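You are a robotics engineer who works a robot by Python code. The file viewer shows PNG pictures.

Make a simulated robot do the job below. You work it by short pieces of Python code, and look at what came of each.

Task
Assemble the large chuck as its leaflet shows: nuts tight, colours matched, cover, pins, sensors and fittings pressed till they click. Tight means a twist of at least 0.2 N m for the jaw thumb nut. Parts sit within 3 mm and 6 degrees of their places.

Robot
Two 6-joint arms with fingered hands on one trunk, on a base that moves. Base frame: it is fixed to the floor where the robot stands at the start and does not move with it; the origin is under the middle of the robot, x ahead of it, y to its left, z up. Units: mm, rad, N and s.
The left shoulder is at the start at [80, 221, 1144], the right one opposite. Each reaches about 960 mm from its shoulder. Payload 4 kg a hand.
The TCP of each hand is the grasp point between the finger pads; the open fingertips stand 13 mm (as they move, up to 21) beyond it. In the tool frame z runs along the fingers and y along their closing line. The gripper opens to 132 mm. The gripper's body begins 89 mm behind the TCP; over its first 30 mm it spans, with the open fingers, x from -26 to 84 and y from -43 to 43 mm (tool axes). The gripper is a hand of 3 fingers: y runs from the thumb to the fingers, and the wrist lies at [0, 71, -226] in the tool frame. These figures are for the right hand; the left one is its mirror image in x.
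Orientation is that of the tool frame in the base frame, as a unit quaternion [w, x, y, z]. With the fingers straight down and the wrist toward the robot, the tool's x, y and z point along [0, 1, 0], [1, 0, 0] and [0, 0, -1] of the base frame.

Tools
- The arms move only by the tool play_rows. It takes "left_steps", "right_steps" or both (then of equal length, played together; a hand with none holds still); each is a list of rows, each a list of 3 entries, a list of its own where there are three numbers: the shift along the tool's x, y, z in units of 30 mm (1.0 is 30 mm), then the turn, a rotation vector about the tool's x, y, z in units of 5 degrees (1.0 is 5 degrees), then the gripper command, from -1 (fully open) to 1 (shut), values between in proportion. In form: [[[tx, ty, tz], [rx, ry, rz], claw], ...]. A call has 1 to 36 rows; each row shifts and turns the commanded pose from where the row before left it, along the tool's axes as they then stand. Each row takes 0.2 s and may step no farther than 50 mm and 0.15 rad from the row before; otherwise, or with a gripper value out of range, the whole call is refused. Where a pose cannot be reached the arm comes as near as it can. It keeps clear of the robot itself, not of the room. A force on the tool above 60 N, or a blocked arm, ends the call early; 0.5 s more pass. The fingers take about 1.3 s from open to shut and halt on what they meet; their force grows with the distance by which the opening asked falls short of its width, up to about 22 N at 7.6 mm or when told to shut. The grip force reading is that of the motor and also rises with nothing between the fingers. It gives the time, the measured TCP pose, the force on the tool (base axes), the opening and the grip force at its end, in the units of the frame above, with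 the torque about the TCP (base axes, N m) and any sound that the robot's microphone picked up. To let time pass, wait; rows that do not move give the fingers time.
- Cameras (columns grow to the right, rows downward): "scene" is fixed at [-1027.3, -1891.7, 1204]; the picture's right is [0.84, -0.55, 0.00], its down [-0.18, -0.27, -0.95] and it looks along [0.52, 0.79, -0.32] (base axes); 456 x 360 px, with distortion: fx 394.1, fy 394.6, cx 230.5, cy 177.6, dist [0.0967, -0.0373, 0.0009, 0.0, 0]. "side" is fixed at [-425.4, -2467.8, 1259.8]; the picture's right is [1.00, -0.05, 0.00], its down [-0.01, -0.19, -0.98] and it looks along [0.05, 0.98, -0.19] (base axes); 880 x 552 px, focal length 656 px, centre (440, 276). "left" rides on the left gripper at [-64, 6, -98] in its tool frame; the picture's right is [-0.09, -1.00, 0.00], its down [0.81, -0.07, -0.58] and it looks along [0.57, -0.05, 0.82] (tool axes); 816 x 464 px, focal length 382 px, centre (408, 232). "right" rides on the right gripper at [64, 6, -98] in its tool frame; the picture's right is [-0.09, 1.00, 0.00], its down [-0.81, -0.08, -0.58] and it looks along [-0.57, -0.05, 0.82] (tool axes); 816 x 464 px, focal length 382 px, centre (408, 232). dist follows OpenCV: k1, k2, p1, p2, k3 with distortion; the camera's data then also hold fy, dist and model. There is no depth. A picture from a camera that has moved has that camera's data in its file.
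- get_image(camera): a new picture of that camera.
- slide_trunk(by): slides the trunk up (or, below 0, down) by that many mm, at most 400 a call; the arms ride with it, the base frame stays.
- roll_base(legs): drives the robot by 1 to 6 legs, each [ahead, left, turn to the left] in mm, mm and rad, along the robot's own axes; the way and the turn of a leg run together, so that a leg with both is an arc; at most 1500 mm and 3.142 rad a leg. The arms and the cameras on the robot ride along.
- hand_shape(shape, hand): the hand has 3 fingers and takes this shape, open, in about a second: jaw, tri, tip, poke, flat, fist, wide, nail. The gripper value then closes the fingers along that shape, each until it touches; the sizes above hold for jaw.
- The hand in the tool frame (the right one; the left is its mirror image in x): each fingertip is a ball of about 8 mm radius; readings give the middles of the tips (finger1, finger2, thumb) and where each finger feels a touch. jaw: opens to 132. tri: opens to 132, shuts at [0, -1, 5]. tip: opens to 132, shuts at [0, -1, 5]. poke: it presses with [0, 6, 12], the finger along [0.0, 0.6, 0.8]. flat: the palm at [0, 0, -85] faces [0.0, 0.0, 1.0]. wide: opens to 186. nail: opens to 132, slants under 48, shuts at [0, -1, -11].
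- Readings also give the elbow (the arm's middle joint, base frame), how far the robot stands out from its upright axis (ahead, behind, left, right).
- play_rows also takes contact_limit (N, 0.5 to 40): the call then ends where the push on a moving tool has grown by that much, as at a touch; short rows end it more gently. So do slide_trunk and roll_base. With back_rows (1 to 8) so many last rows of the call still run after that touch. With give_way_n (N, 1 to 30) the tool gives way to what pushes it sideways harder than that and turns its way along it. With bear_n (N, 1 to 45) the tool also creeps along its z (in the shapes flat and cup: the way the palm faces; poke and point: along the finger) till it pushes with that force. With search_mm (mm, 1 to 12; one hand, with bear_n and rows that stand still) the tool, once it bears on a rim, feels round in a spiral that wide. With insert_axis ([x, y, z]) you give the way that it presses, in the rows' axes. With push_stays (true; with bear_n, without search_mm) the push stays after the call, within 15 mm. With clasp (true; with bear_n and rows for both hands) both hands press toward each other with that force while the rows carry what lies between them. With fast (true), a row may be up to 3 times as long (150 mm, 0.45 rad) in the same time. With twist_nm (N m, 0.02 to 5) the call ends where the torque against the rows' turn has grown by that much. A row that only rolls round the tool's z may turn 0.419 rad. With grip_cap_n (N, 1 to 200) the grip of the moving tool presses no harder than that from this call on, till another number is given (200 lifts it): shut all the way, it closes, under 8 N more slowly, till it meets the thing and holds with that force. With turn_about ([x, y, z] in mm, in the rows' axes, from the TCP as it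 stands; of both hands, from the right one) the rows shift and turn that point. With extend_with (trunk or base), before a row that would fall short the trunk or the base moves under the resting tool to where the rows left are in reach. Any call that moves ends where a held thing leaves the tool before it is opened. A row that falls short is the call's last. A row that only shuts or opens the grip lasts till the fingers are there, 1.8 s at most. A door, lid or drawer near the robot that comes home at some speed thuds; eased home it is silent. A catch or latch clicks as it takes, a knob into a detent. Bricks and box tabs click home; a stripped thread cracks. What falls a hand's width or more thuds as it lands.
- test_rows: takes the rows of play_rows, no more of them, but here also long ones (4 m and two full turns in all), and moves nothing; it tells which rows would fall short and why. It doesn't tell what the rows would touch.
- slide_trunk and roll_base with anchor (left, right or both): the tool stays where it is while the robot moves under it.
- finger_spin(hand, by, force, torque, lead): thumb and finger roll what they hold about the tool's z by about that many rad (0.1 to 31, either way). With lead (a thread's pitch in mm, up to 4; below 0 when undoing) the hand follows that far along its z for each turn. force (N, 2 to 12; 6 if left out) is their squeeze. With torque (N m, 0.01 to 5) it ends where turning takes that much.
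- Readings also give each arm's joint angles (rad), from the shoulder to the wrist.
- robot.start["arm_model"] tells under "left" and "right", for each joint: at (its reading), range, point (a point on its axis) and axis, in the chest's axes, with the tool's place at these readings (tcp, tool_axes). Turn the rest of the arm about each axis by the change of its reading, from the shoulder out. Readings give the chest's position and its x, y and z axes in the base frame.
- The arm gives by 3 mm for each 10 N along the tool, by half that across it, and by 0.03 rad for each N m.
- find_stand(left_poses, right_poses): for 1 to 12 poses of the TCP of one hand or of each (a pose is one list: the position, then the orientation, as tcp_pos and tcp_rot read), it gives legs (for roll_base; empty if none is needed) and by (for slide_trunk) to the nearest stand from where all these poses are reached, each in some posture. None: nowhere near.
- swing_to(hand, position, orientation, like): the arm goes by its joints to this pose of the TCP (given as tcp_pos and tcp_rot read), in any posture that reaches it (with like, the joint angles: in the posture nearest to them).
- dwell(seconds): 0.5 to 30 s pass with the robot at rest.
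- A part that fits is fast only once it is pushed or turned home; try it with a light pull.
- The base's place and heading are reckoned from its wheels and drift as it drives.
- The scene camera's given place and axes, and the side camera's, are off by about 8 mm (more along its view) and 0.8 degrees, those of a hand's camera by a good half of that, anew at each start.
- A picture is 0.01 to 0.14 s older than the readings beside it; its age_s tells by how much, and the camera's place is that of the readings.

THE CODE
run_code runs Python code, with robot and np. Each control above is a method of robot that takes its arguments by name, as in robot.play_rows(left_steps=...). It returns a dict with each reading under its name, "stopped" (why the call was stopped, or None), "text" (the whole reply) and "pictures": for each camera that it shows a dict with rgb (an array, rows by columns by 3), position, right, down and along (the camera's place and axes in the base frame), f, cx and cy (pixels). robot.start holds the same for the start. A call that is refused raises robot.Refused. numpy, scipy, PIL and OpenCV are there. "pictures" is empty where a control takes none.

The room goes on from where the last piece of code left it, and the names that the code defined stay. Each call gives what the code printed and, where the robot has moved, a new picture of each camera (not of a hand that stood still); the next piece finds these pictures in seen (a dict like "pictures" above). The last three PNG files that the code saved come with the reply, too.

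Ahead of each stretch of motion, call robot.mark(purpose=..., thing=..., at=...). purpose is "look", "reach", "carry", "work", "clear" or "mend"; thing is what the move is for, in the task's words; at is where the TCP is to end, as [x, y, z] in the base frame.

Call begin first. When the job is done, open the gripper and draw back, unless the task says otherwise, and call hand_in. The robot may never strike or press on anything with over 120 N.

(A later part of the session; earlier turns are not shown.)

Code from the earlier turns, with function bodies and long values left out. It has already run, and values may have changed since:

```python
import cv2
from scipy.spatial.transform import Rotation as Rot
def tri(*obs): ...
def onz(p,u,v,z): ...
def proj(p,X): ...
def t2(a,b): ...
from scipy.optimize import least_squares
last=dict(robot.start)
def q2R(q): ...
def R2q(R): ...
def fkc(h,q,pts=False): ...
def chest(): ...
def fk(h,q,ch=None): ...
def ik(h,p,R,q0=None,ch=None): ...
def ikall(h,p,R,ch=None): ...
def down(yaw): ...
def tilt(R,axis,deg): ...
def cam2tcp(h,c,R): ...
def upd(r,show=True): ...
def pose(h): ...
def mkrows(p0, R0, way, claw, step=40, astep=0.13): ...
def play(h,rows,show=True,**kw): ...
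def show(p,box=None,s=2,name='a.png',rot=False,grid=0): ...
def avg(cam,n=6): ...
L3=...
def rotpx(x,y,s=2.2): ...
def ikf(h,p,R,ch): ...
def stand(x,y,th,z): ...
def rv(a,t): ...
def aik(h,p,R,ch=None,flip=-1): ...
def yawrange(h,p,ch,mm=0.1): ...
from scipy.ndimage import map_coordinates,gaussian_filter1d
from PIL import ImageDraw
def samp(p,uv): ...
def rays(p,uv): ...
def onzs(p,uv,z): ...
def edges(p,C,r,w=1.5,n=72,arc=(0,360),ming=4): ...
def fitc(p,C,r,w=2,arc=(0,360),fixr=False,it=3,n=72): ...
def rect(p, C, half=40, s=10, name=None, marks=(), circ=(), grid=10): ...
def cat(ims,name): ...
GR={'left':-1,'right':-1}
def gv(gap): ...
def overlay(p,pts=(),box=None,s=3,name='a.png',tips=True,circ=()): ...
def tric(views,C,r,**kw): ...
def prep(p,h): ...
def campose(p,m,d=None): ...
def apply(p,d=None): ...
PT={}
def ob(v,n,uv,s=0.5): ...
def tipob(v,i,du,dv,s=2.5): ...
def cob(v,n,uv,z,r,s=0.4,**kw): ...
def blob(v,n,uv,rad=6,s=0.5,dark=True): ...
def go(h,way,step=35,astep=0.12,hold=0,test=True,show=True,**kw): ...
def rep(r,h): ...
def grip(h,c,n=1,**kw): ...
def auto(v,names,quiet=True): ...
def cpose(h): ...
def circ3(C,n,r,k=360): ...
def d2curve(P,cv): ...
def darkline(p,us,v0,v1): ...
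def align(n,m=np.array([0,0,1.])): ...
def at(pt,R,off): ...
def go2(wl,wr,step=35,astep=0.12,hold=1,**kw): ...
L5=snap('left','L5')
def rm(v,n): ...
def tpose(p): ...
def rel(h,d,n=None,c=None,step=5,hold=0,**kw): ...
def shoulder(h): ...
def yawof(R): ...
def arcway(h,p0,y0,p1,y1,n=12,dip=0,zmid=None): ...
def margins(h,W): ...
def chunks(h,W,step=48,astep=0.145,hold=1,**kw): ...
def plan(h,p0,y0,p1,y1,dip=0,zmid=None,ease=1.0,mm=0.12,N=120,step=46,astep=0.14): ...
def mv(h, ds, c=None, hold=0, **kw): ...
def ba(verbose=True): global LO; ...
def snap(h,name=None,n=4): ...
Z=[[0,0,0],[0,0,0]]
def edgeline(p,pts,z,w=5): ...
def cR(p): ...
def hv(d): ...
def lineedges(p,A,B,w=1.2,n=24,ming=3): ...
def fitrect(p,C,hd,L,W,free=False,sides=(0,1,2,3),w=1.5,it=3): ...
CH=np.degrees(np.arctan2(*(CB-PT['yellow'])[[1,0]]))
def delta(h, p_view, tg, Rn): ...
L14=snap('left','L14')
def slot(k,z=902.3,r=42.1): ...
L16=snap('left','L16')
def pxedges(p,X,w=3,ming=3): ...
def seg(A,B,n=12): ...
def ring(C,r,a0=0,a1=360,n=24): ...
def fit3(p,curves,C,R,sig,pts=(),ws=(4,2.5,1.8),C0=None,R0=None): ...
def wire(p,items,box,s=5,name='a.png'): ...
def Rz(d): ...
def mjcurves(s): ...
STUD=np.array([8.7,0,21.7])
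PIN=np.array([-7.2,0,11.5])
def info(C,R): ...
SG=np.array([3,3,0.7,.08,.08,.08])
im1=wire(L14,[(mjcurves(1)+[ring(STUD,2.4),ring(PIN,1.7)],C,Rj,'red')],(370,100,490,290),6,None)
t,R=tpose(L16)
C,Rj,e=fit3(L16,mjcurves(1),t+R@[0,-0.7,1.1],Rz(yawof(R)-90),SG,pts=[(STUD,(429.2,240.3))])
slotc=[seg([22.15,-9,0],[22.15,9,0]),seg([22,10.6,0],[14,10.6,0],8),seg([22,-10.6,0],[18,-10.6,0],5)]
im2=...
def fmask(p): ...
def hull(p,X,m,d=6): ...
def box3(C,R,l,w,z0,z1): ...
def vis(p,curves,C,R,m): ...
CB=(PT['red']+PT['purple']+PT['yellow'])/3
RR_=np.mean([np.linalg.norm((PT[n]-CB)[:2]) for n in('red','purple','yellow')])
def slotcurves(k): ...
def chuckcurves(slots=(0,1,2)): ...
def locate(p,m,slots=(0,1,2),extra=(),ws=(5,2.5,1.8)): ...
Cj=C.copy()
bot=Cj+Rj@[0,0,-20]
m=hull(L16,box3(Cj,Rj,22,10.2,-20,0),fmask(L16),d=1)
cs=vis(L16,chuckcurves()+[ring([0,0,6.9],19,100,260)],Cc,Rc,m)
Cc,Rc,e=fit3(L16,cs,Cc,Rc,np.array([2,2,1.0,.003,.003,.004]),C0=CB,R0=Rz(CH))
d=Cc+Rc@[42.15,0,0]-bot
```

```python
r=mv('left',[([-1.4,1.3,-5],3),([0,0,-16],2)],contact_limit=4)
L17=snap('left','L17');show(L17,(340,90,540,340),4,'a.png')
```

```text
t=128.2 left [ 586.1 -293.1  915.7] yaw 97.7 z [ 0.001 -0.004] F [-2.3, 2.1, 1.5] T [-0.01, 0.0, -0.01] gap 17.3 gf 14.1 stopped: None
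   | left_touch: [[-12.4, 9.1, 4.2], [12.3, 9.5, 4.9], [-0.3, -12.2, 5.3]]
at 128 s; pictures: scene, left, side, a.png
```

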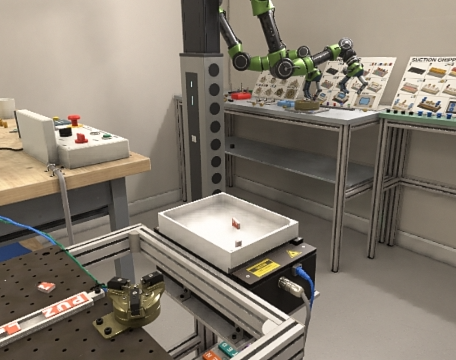

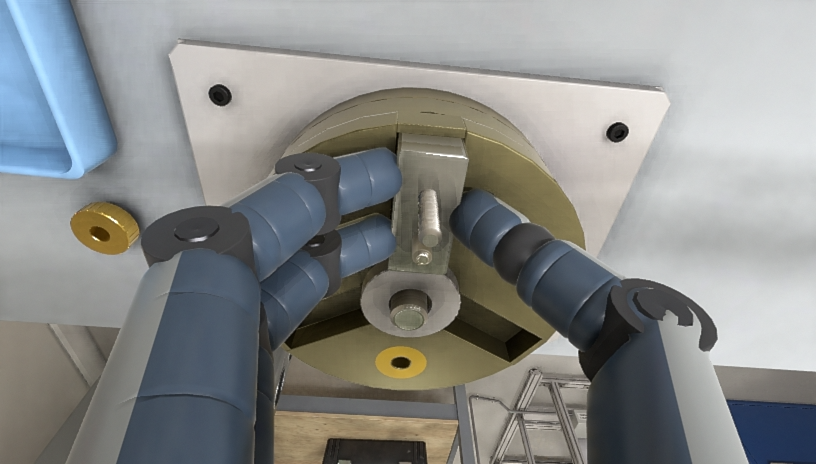

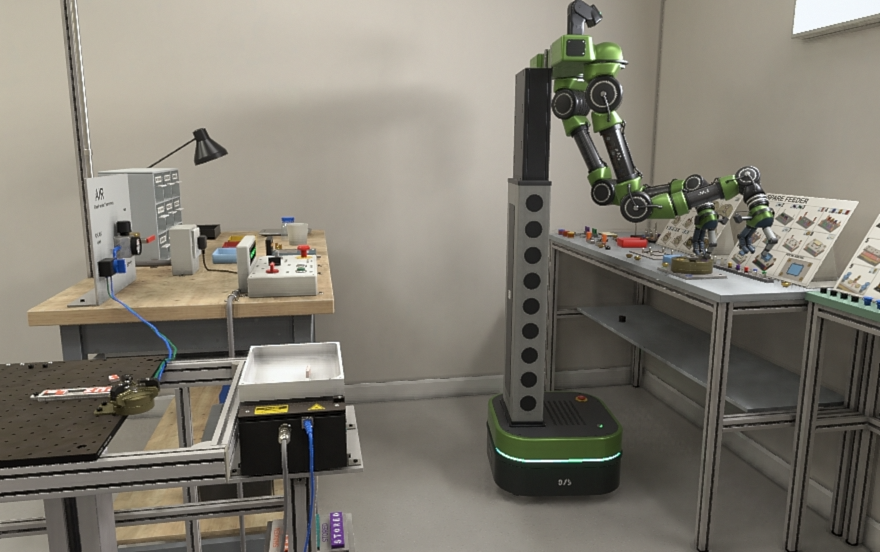

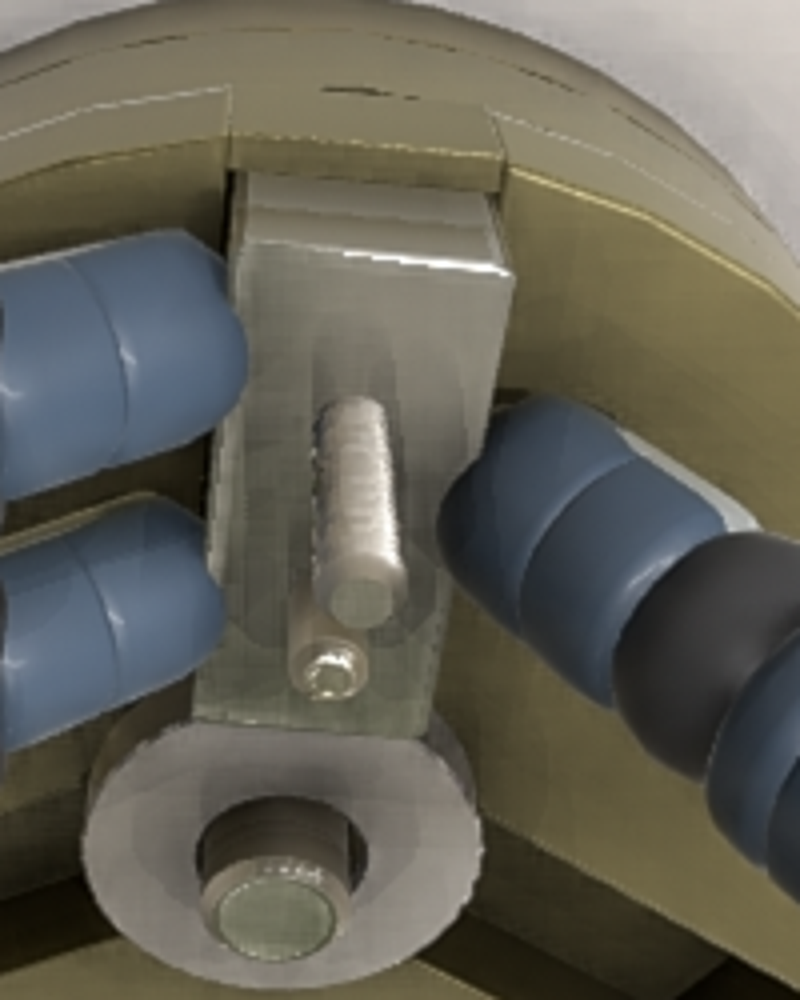

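```python
def release(h,gap=34,up=36,pre=1.0,n=3):
    g=gv(gap);r=play(h,[[[0,0,-pre/30],[0,0,0],g],Z+[g],[[0,0,-5/30],[0,0,0],g]]+[[[0,0,-(up-5)/n/30],[0,0,0],g]]*n+[Z+[g]]);GR[h]=g;return r
robot.mark(purpose='clear',thing='base jaw',at=[586,-293,952])
r=release('left')
L18=snap('left','L18')
m=hull(L18,box3(slot(0,910),Rz(CH),22,10.2,-8,0),fmask(L18),d=2)
Cc,Rc,cs=locate(L18,m,slots=(1,2),extra=[ring([0,0,6.9],19,100,260)])
jc=[c for i,c in enumerate(mjcurves(1)) if i in (0,1)]+[seg([-20,10.1,0],[20,10.1,0],20),seg([-20,-10.1,0],[20,-10.1,0],20)]
for z in (7,8,9,10,11):
    f=fitrect(L18,Cc+Rc@[42.15,0,z],CH,43.8,20.2);print(z,Rc.T@(f['C']-Cc),f['n'])
wire(L18,[(cs,Cc,Rc,'cyan'),(jc+[ring(STUD,2.4)],Cc+Rc@[42.15,0,8],Rc,'red')],(340,70,520,320),4)
```

```text
t=130.7 left [ 585.8 -292.7  951.8] yaw 97.9 z [ 0.002 -0.005] F [-0.5, -0.3, -0.1] T [-0.02, 0.01, 0.01] gap 34.2 gf 0.1 stopped: None
chuck here [0.9  0.41 0.91] ('hd 7.9', 'tilt', array([-0.,  0.])) 0.29 179
7 [41.66  -0.415  7.   ] 80
8 [41.964 -0.342  8.   ] 83
9 [42.34  -0.286  9.   ] 83
10 [42.63  -0.051 10.   ] 63
11 [42.937  0.118 11.   ] 53
at 131 s; pictures: scene, left, side, a.png
```

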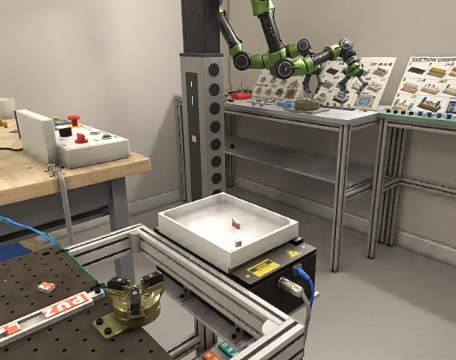

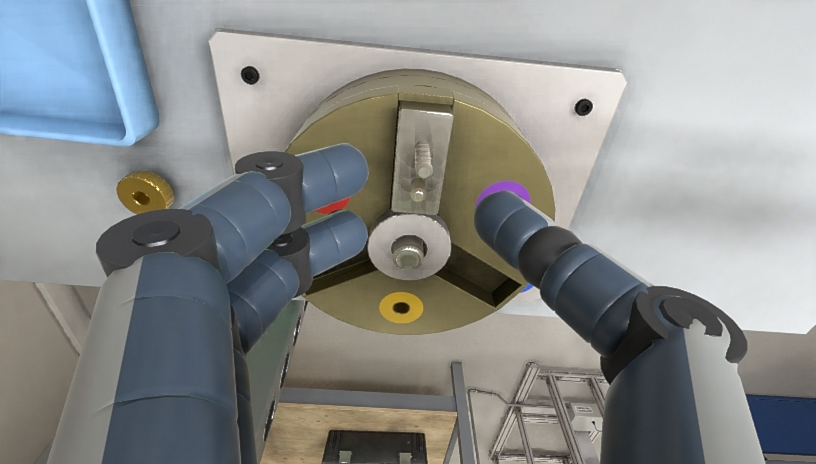

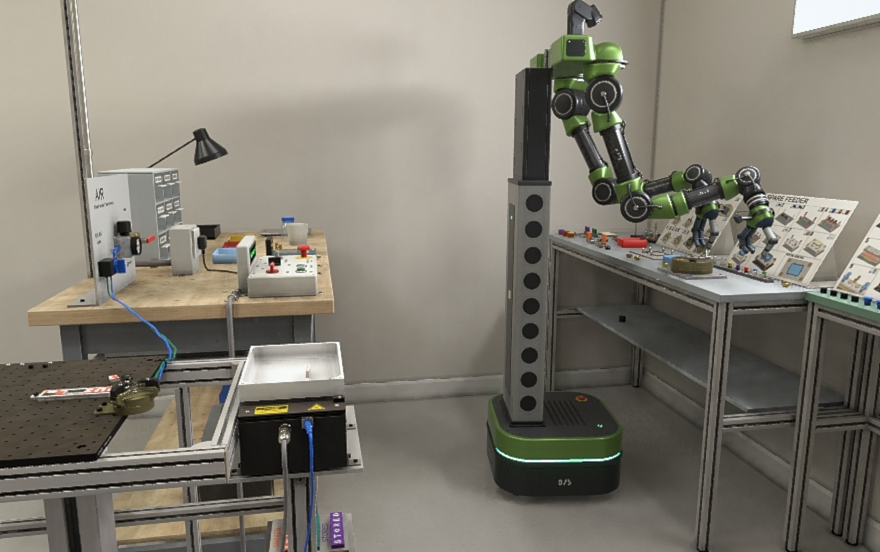

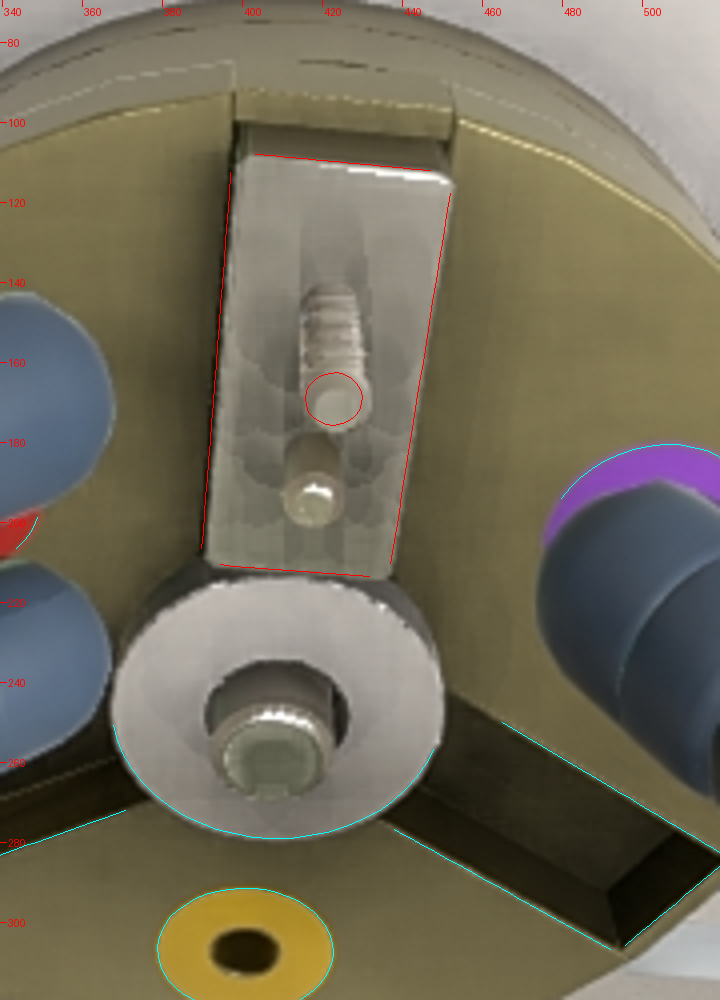

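```python
a=onz(L5,170,14,882);b=onz(L5,124,6,892);print(a,b,np.degrees(np.arctan2(*(b-a)[[1,0]]))%360)
for nm,p,uv in (('or1',L5,(103,98)),('or1',L3,rotpx(318,805)),('or2',L5,(268,77))):
    for z in (893,896,899):
        f=fitc(p,onz(p,*uv,z),11.5,w=2);print(nm,f['C'].round(1),round(f['r'],1),f['n'])
cat([rect(L3,[425,400,870.3],110,4),rect(L5,[425,480,870.3],110,4)],'a.png')
f=fitrect(L3,[424,380,870.3],300,43.8,20.2,w=3,it=4);print(f)
```

```text
[400.984 465.685 882.   ] [402.714 448.248 892.   ] 275.66673909389164
or1 [457.3 433.9 893. ] 10.2 63
or1 [455.  436.6 896. ] 10.9 55
or1 [453.4 438.5 899. ] 10.7 55
or1 [456.6 437.6 893. ] 11.0 67
or1 [455.7 435.6 896. ] 10.8 66
or1 [454.8 433.7 899. ] 10.7 67
or2 [411.4 523.2 893. ] 11.0 66
or2 [410.4 524.  896. ] 10.9 65
or2 [409.4 524.7 899. ] 10.7 66
{'C': array([421.38 , 380.487, 870.3  ]), 'hd': np.float64(296.4560992717795), 'L': 43.8, 'W': 20.2, 'n': 43}
at 131 s; pictures: a.png
```

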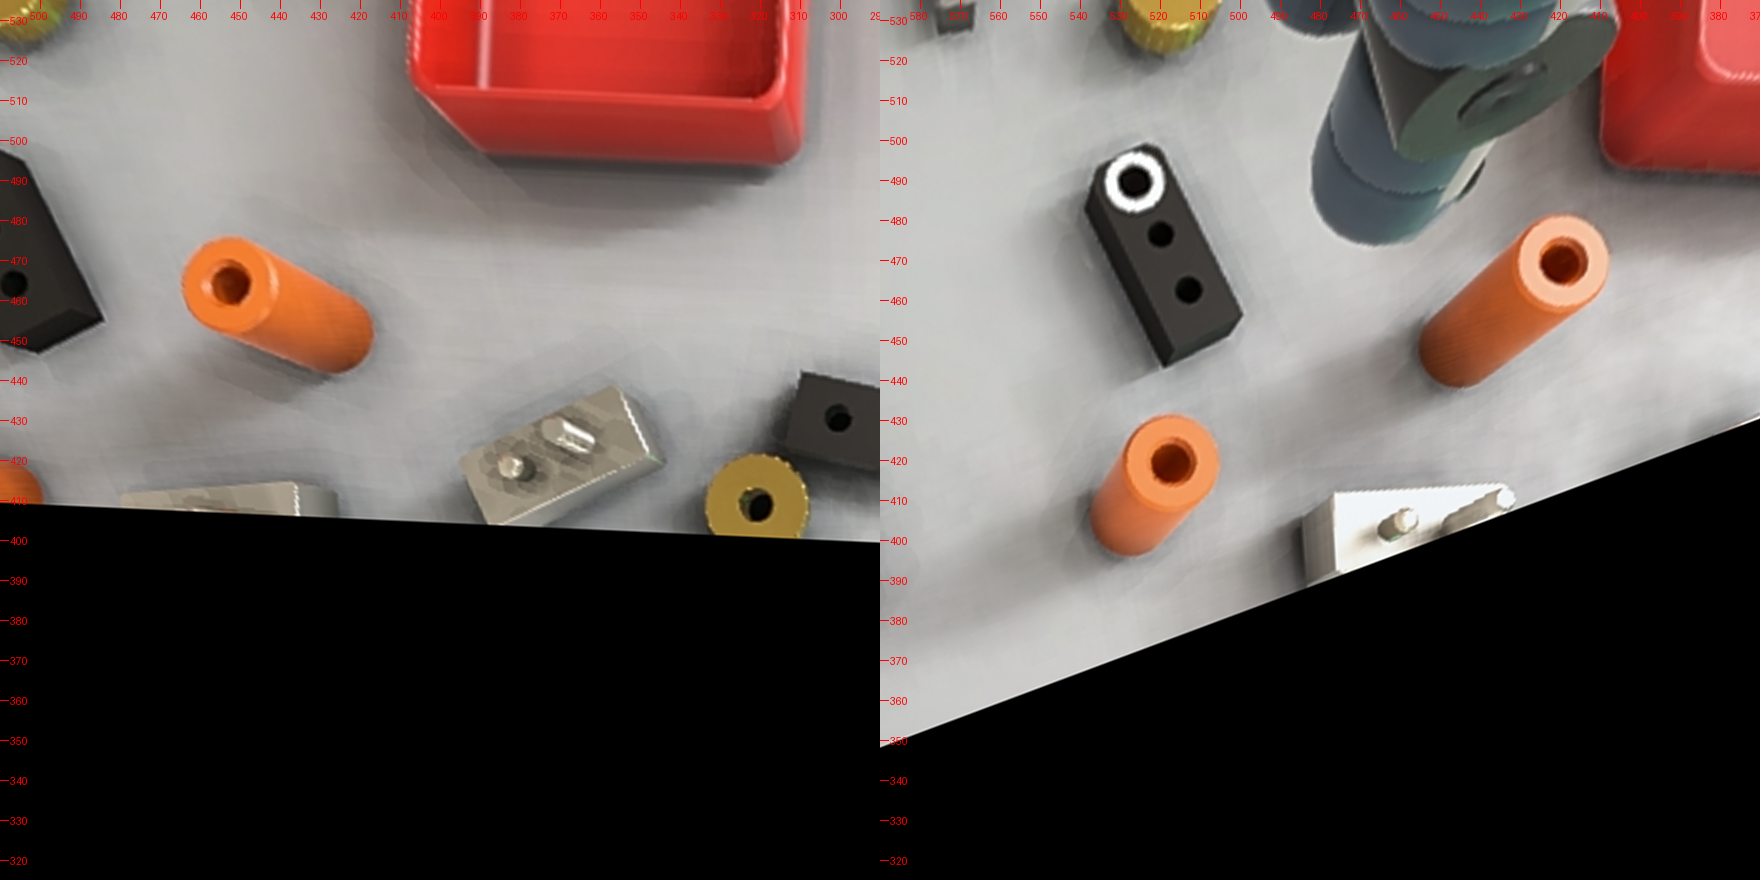

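```python
p,R=cpose('left');tg=np.array([402.5,459,925.])
robot.mark(purpose='reach',thing='base jaw',at=[402.5,459,871])
W=plan('left',p,yawof(R),tg,183,dip=110,zmid=975)
r=chunks('left',W,step=49.5,astep=0.149,hold=2)
L19=snap('left','L19');t,R=tpose(L19)
f=fitrect(L19,[402.5,457,870.3],273,43.8,20.2,w=3,it=4);print(f)
rect(L19,[415,420,870.3],80,6,'a.png',marks=[f['C']])
```

```text
tilt max 0.0 min margin 0.35 n 20
22 rows
t=135.7 left [399.2 460.5 928.3] yaw 183.3 z [-0.005  0.006] F [-1.0, 1.1, -0.4] T [0.01, 0.01, 0.0] gap 34.4 gf 0.1 stopped: None
{'C': array([402.285, 455.295, 870.3  ]), 'hd': np.float64(273.74518868029344), 'L': 43.8, 'W': 20.2, 'n': 86}
at 136 s; pictures: scene, left, side, a.png
```

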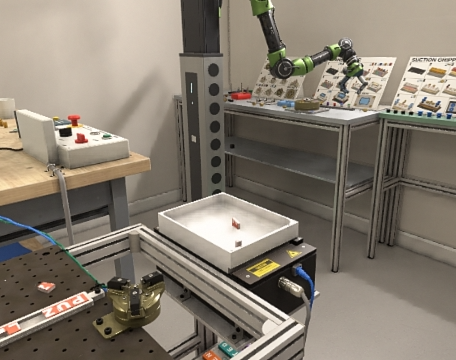

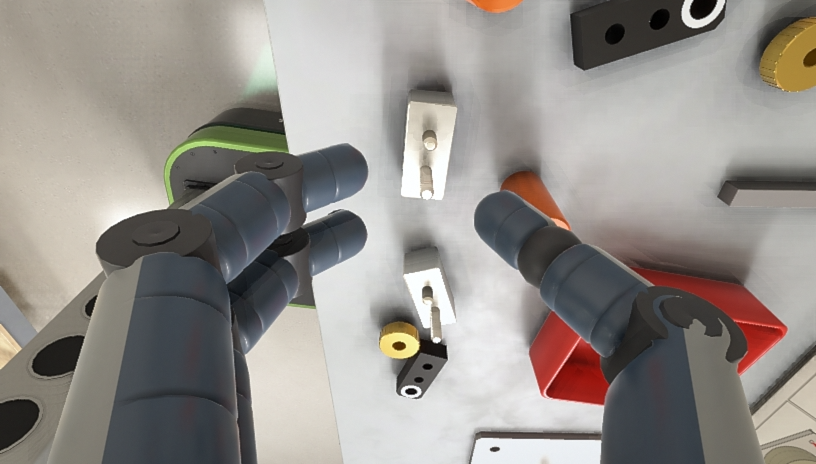

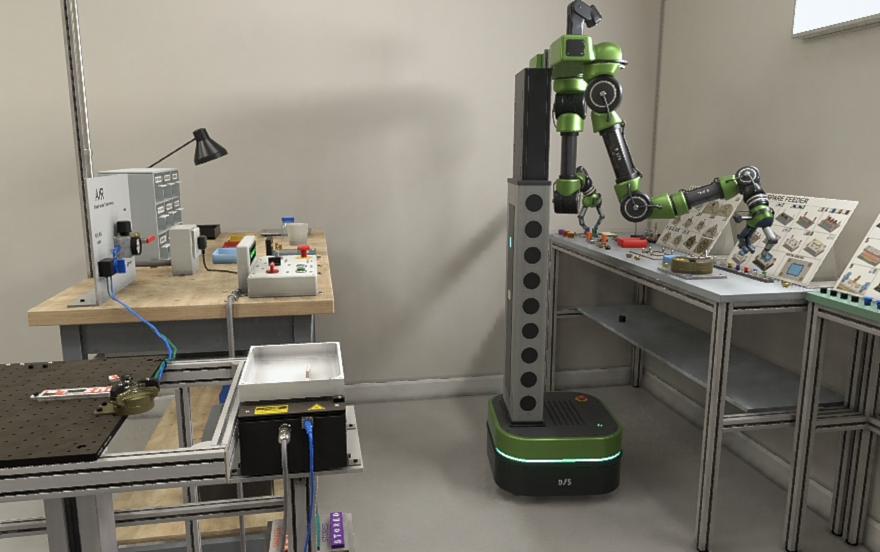

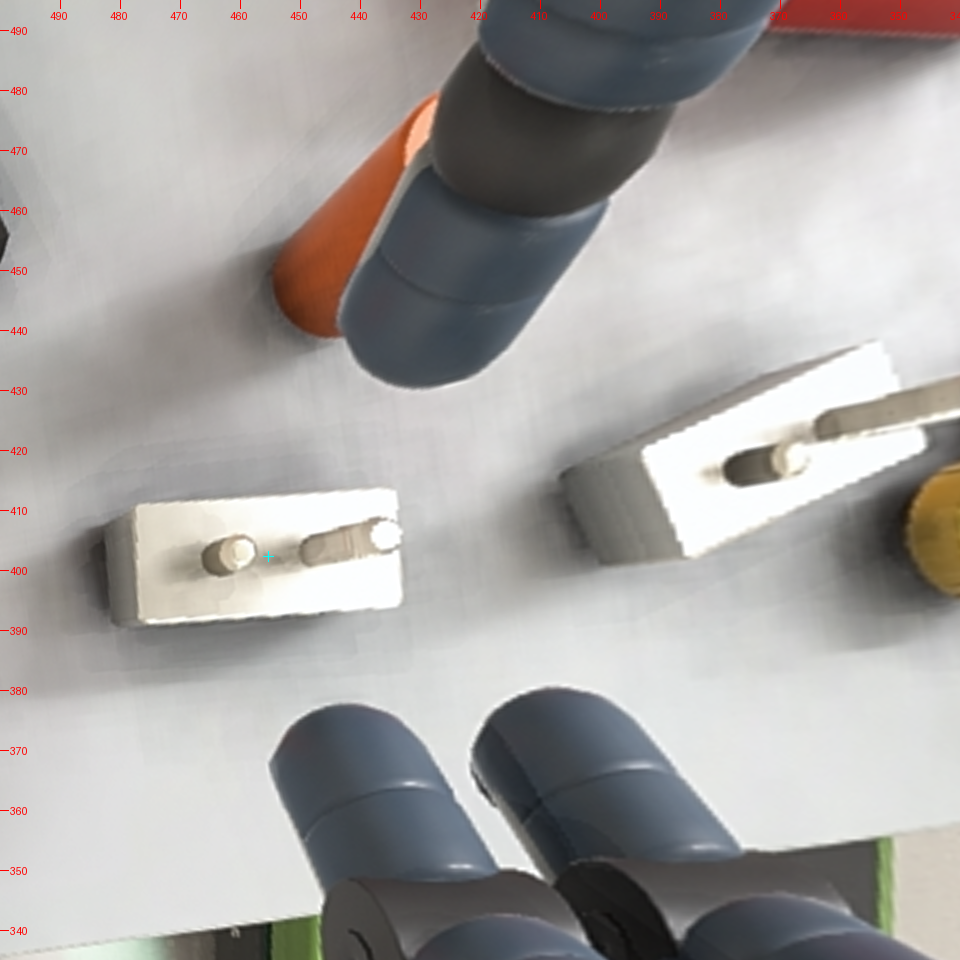

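```python
Rn=down(f['hd']-90);tg=at(f['C'],Rn,[3,-0.1,1.2]);a,Rn2=delta('left',L19,tg,Rn)
r=go('left',[(a+[0,0,36],Rn2,gv(29),12),(a,Rn2,None,8)],hold=1,contact_limit=4)
L20=snap('left','L20');t,R=tpose(L20);f=fitrect(L20,f['C'],f['hd'],43.8,20.2,w=2.5);print(f,R.T@(f['C']-t),yawof(R)+360-f['hd'])
o=R.T@(f['C']-t)
if r['stopped'] is None and abs(o[1])<1.6 and abs(o[0]-3)<2:
    r=grip('left',1);L21=snap('left','L21')
```

```text
t=138.6 left [403.5 459.3 872.1] yaw 183.7 z [0.001 0.001] F [0.6, 0.6, -0.4] T [-0.01, 0.0, 0.02] gap 29.0 gf 0.1 stopped: None
{'C': array([403.161, 455.49 , 870.3  ]), 'hd': np.float64(273.7535956295622), 'L': 43.8, 'W': 20.2, 'n': 83} [1.44  0.217 2.404] -90.06171153831593
t=139.9 left [403.1 459.2 871.8] yaw 183.7 z [0.001 0.001] F [0.6, 0.5, -0.3] T [0.02, 0.01, 0.0] gap 16.3 gf 14.3 stopped: None
   | left_touch: [[-12.0, 10.8, 5.3], [12.4, 10.3, 5.0], [-0.5, -9.7, 3.7]]
   tips [[-12.3, 15.2, 4.4], [11.8, 15.2, 4.8], [0.2, -16.3, 2.5]]
at 140 s; pictures: scene, left, side
```

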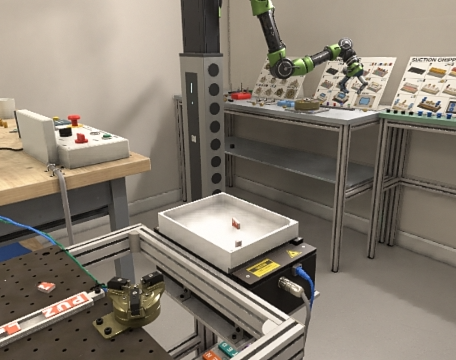

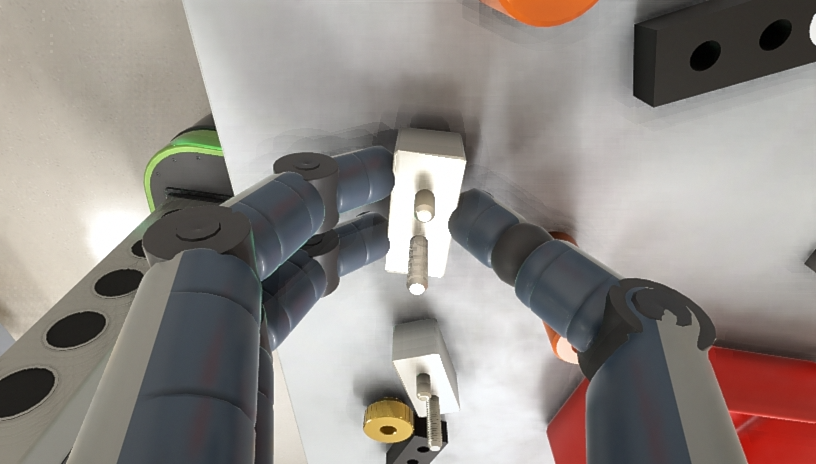

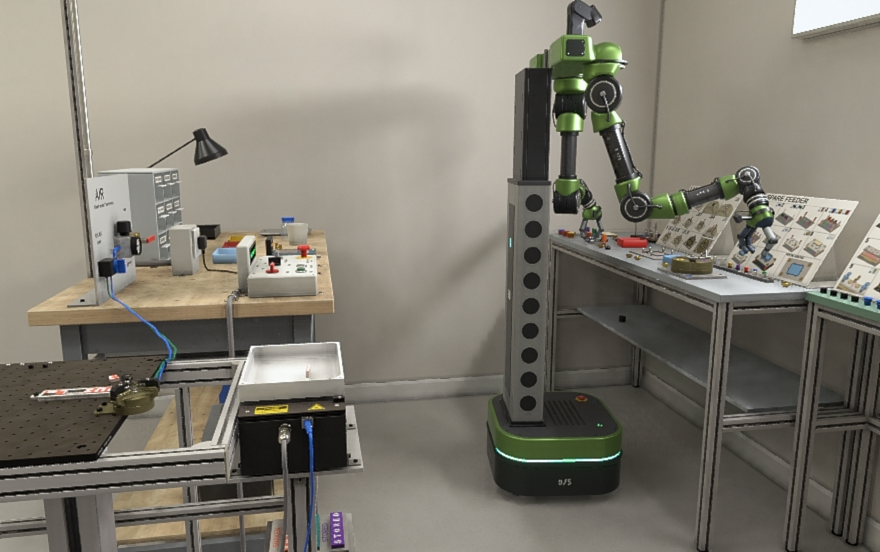

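```python
t,R=tpose(L21);C,Rj,e=fit3(L21,mjcurves(-1),[403.2,455.5,870.3],Rz(273.75),SG);off=R.T@(C-t);Rrel=R.T@Rj;print(info(C,Rj),e,off)
p,R=cpose('left');Rn=down(CH+30);tg=at(slot(1,934),Rn,off)
W=[(p+[0,0,10],R,None,5),(p+[0,0,65],R,None,28)]+plan('left',p+[0,0,65],yawof(R)%360,tg,CH+30,dip=90,zmid=960)
robot.mark(purpose='carry',thing='base jaw',at=slot(1,915).tolist())
r=chunks('left',W,step=49.5,astep=0.149,hold=2);print(last['left_fingertips'])
L22=snap('left','L22');t,R=tpose(L22)
Cj,Rj,e=fit3(L22,mjcurves(-1),t+R@off,R@Rrel,SG);print(info(Cj,Rj),e,R.T@(Cj-t))
m=hull(L22,box3(Cj,Rj,22,10.2,-20,0),fmask(L22),d=2);m=hull(L22,box3(Cj,Rj,12,3,0,22),m);m=hull(L22,box3(slot(0,910),Rz(CH),22,10.2,-8,0),m)
Cc,Rc,cs=locate(L22,m,slots=(1,2),extra=[ring([0,0,6.9],19,0,360,48)])
wire(L22,[(cs,Cc,Rc,'cyan'),(mjcurves(-1)+[ring(STUD,2.4),ring(PIN,1.7)],Cj,Rj,'red')],(260,0,600,320),4)
d=Cc+Rc@(hv(120)*42.15)-(Cj+Rj@[0,0,-20]);print(d)
```

```text
(array([402.47, 455.97, 871.28]), 'hd 273.5', 'tilt', array([-2.2,  0. ])) 0.19 [0.838 0.482 1.129]
tilt max 0.0 min margin 0.13 n 21
27 rows
t=146.6 left [ 515.4 -270.6  936.2] yaw 38.0 z [0.001 0.002] F [0.4, -0.4, -1.2] T [0.03, 0.02, -0.01] gap 15.6 gf 14.0 stopped: None
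   | left_touch: [[-11.5, 9.8, 5.2], [10.9, 9.9, 5.0], [0.4, -9.3, 4.1]]
[[-12.3, 15.2, 4.4], [11.8, 15.2, 4.8], [0.2, -16.3, 2.5]]
(array([ 515.38, -272.3 ,  935.48]), 'hd 127.2', 'tilt', array([1., 0.])) 0.42 [0.366 0.577 1.297]
chuck here [ 0.46 -1.26  0.7 ] ('hd 8.0', 'tilt', array([-0., -0.])) 0.29 147
[  1.531   3.168 -12.483]
at 147 s; pictures: scene, left, side, a.png
```

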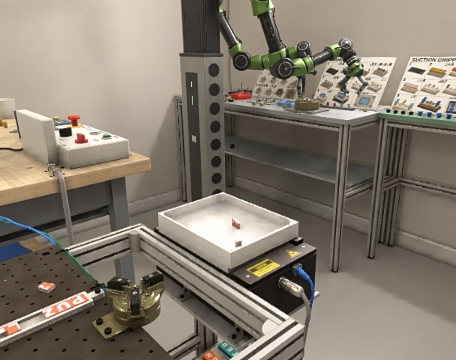

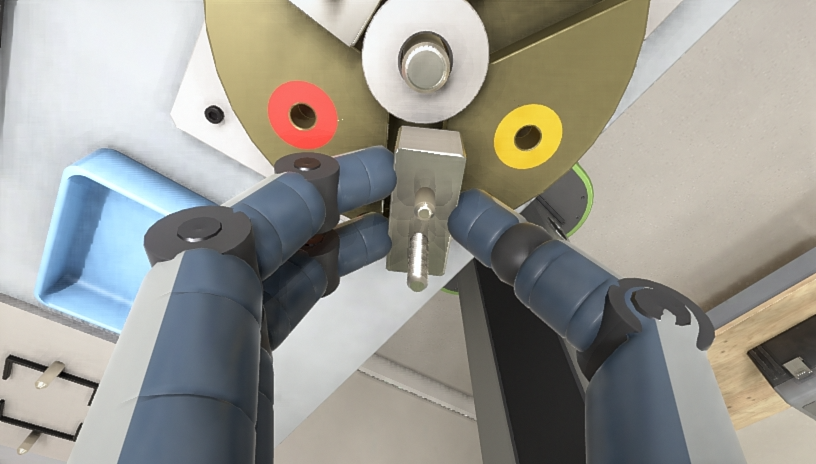

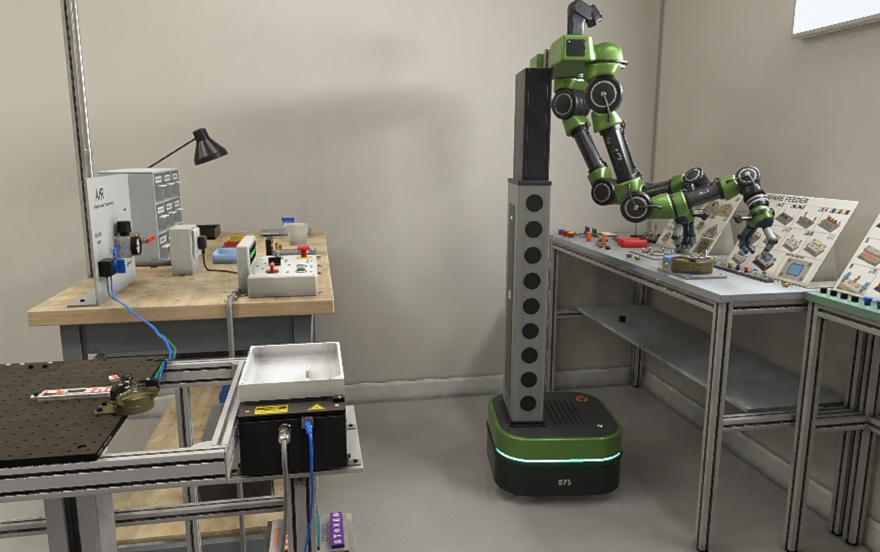

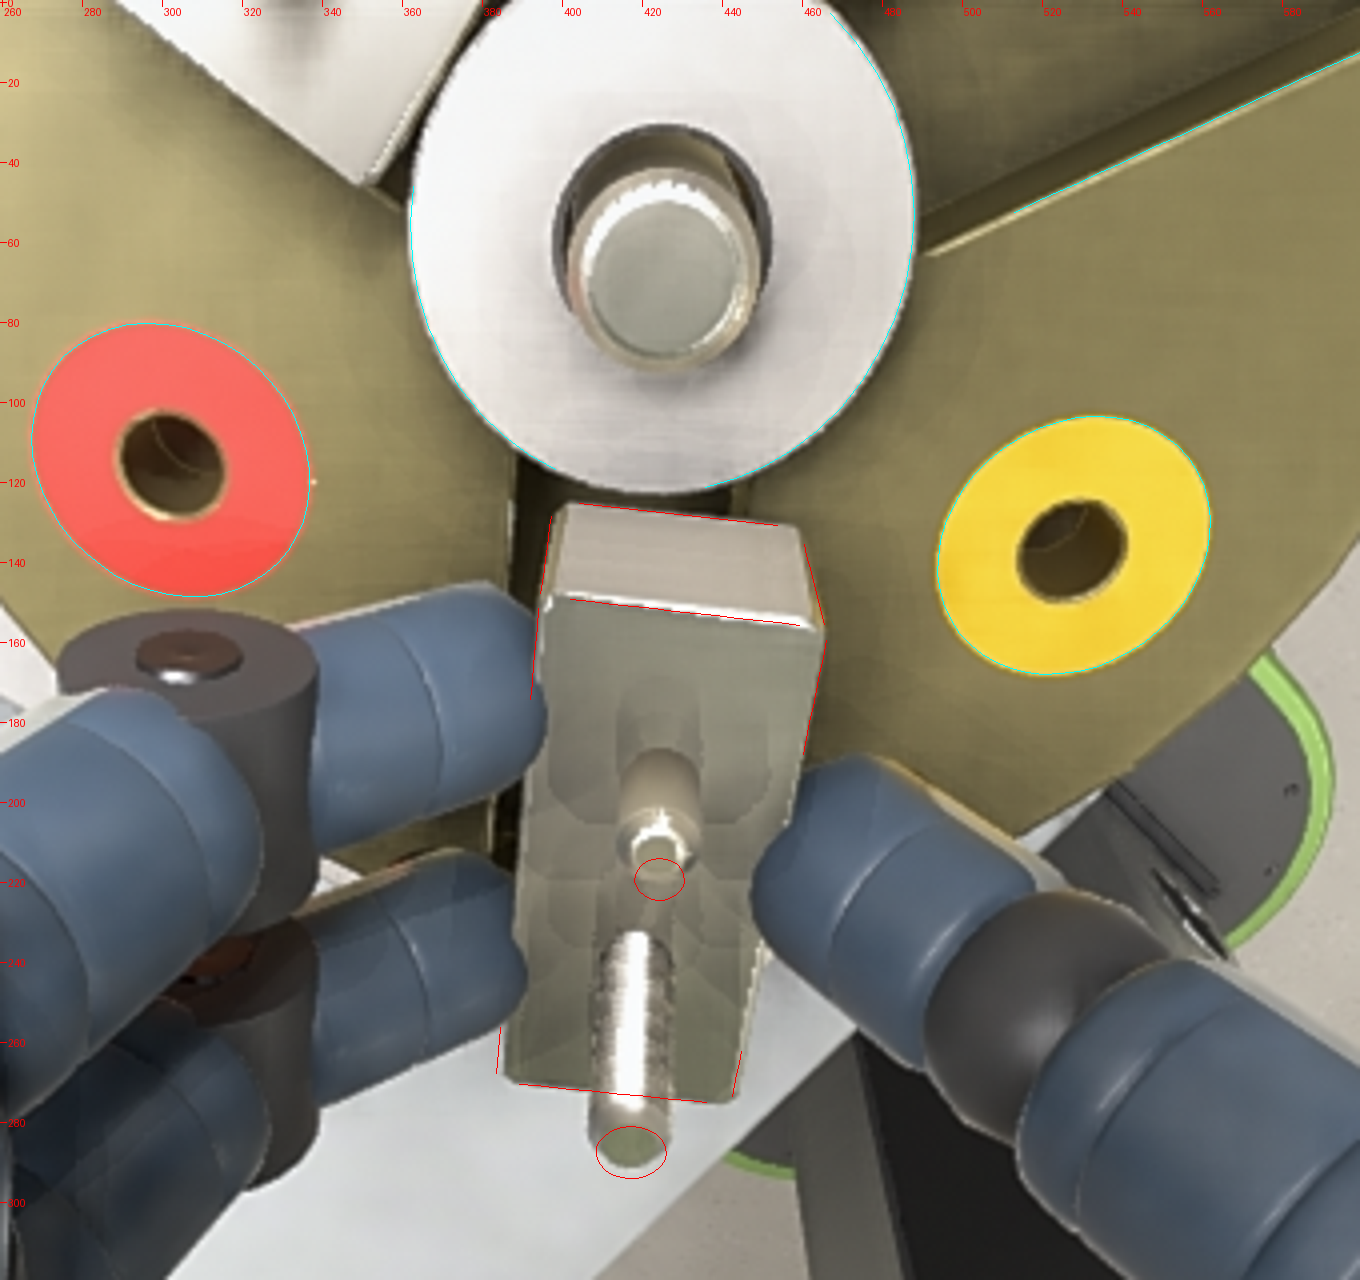

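```python
p,R=cpose('left');Rn=Rz(0.4)@R
r=go('left',[(p+[d[0],d[1],-4],Rn,None,3),(p+[d[0],d[1],-21.5],Rn,None,2)],contact_limit=4)
L23=snap('left','L23');show(L23,(340,70,540,320),4,'a.png')
```

```text
t=149.1 left [ 516.2 -265.8  916.7] yaw 38.0 z [0.    0.003] F [-0.2, 0.0, 1.7] T [-0.01, 0.0, 0.0] gap 16.3 gf 14.3 stopped: None
   | left_touch: [[-12.1, 9.6, 5.1], [12.4, 9.4, 5.7], [-0.1, -12.0, 5.0]]
at 149 s; pictures: scene, left, side, a.png
```

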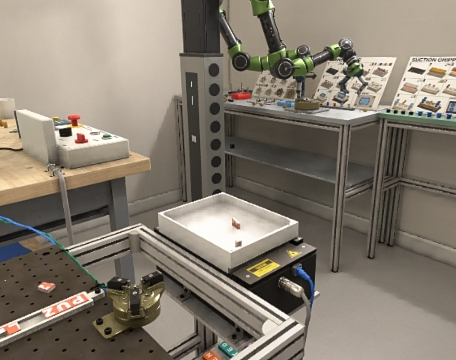

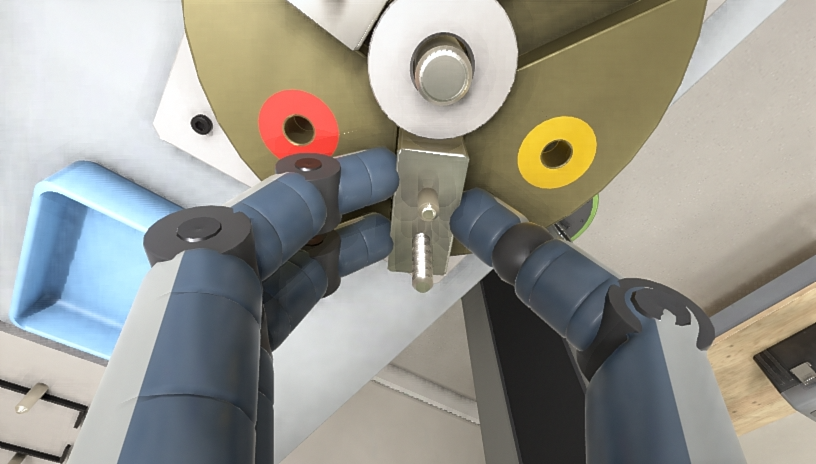

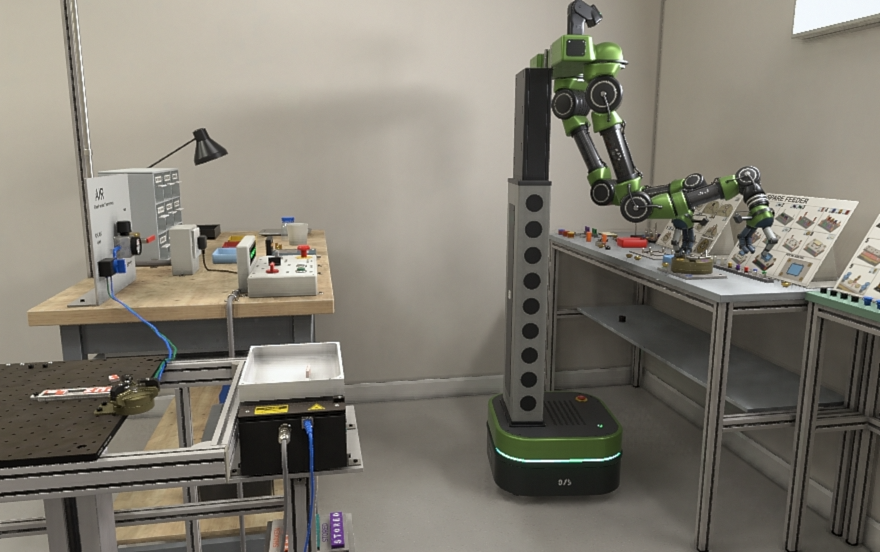

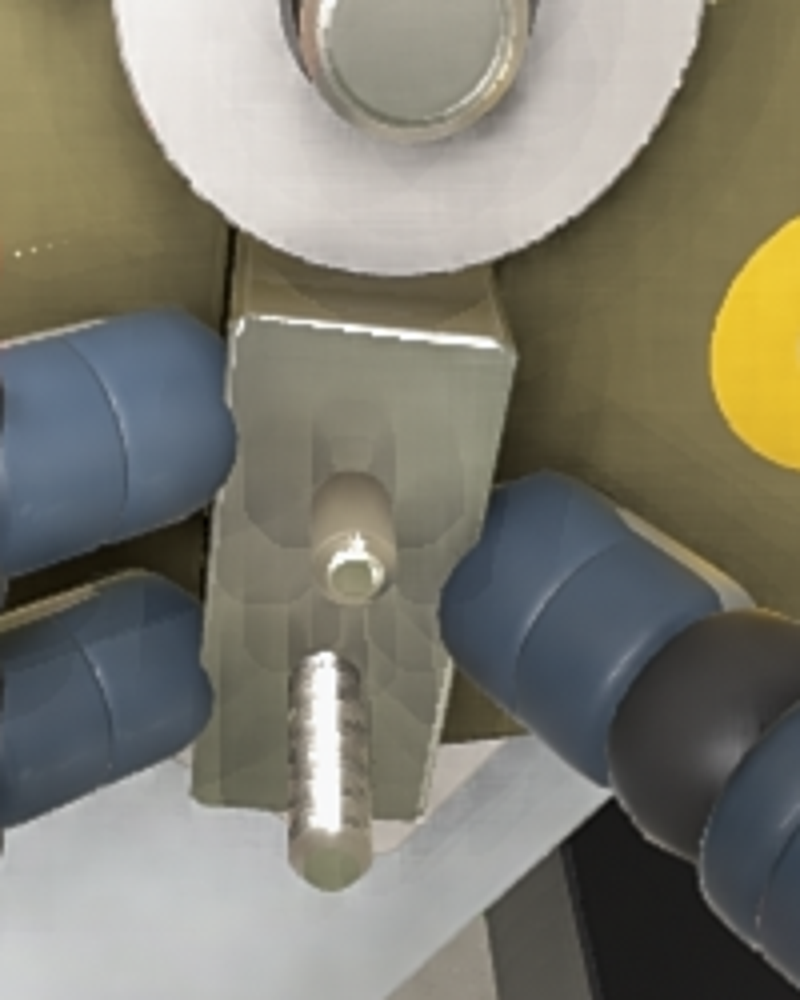

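```python
robot.mark(purpose='clear',thing='base jaw',at=[516,-266,952])
r=release('left')
L24=snap('left','L24')
m=hull(L24,box3(slot(0,910),Rz(CH),22,10.2,-8,0),fmask(L24),d=2);m=hull(L24,box3(slot(1,910),Rz(CH+120),22,10.2,-8,0),m,d=2)
Cc,Rc,cs=locate(L24,m,slots=(2,),extra=[ring([0,0,6.9],19,0,360,48)])
for z in (7,8,9,10):
    f=fitrect(L24,Cc+Rc@(hv(120)*42.15+[0,0,z]),CH+120,43.8,20.2);print(z,(Rz(120).T@Rc.T@(f['C']-Cc)).round(2),f['n'])
f=fitrect(L19,[420,372,870.3],296.5,43.8,20.2,w=3,it=4);print(f)
p,R=cpose('left');tg=np.array([f['C'][0],f['C'][1],925.])
robot.mark(purpose='reach',thing='base jaw',at=[float(tg[0]),float(tg[1]),871])
W=plan('left',p,yawof(R),tg,f['hd']-90,dip=100,zmid=975,ease=1.3)
r=chunks('left',W,step=49.5,astep=0.149,hold=2)
L25=snap('left','L25');t,R=tpose(L25)
f=fitrect(L25,f['C'],f['hd'],43.8,20.2,w=3,it=4);print(f)
show(L24,None,1.5,'a.png')
```

```text
t=151.6 left [ 517.3 -265.4  951.6] yaw 37.9 z [0.002 0.001] F [-1.0, -0.5, -0.1] T [0.01, 0.04, 0.0] gap 35.6 gf 0.0 stopped: None
chuck here [ 1.11 -0.27  0.18] ('hd 7.9', 'tilt', array([ 0., -0.])) 0.2 140
7 [42.15  0.07  7.  ] 76
8 [41.9  -0.01  8.  ] 80
9 [41.58 -0.09  9.  ] 85
10 [41.19 -0.17 10.  ] 74
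{'C': array([420.095, 369.499, 870.3  ]), 'hd': np.float64(294.79893812671344), 'L': 43.8, 'W': 20.2, 'n': 78}
tilt max 0.0 min margin 0.14 n 23
25 rows
t=157.4 left [417.5 369.  923.7] yaw 205.0 z [ 0.004 -0.   ] F [-0.2, 0.2, 0.5] T [0.03, -0.04, -0.01] gap 35.6 gf 0.2 stopped: None
{'C': array([421.254, 370.708, 870.3  ]), 'hd': np.float64(295.23917764731834), 'L': 43.8, 'W': 20.2, 'n': 62}
at 157 s; pictures: scene, left, side, a.png
```

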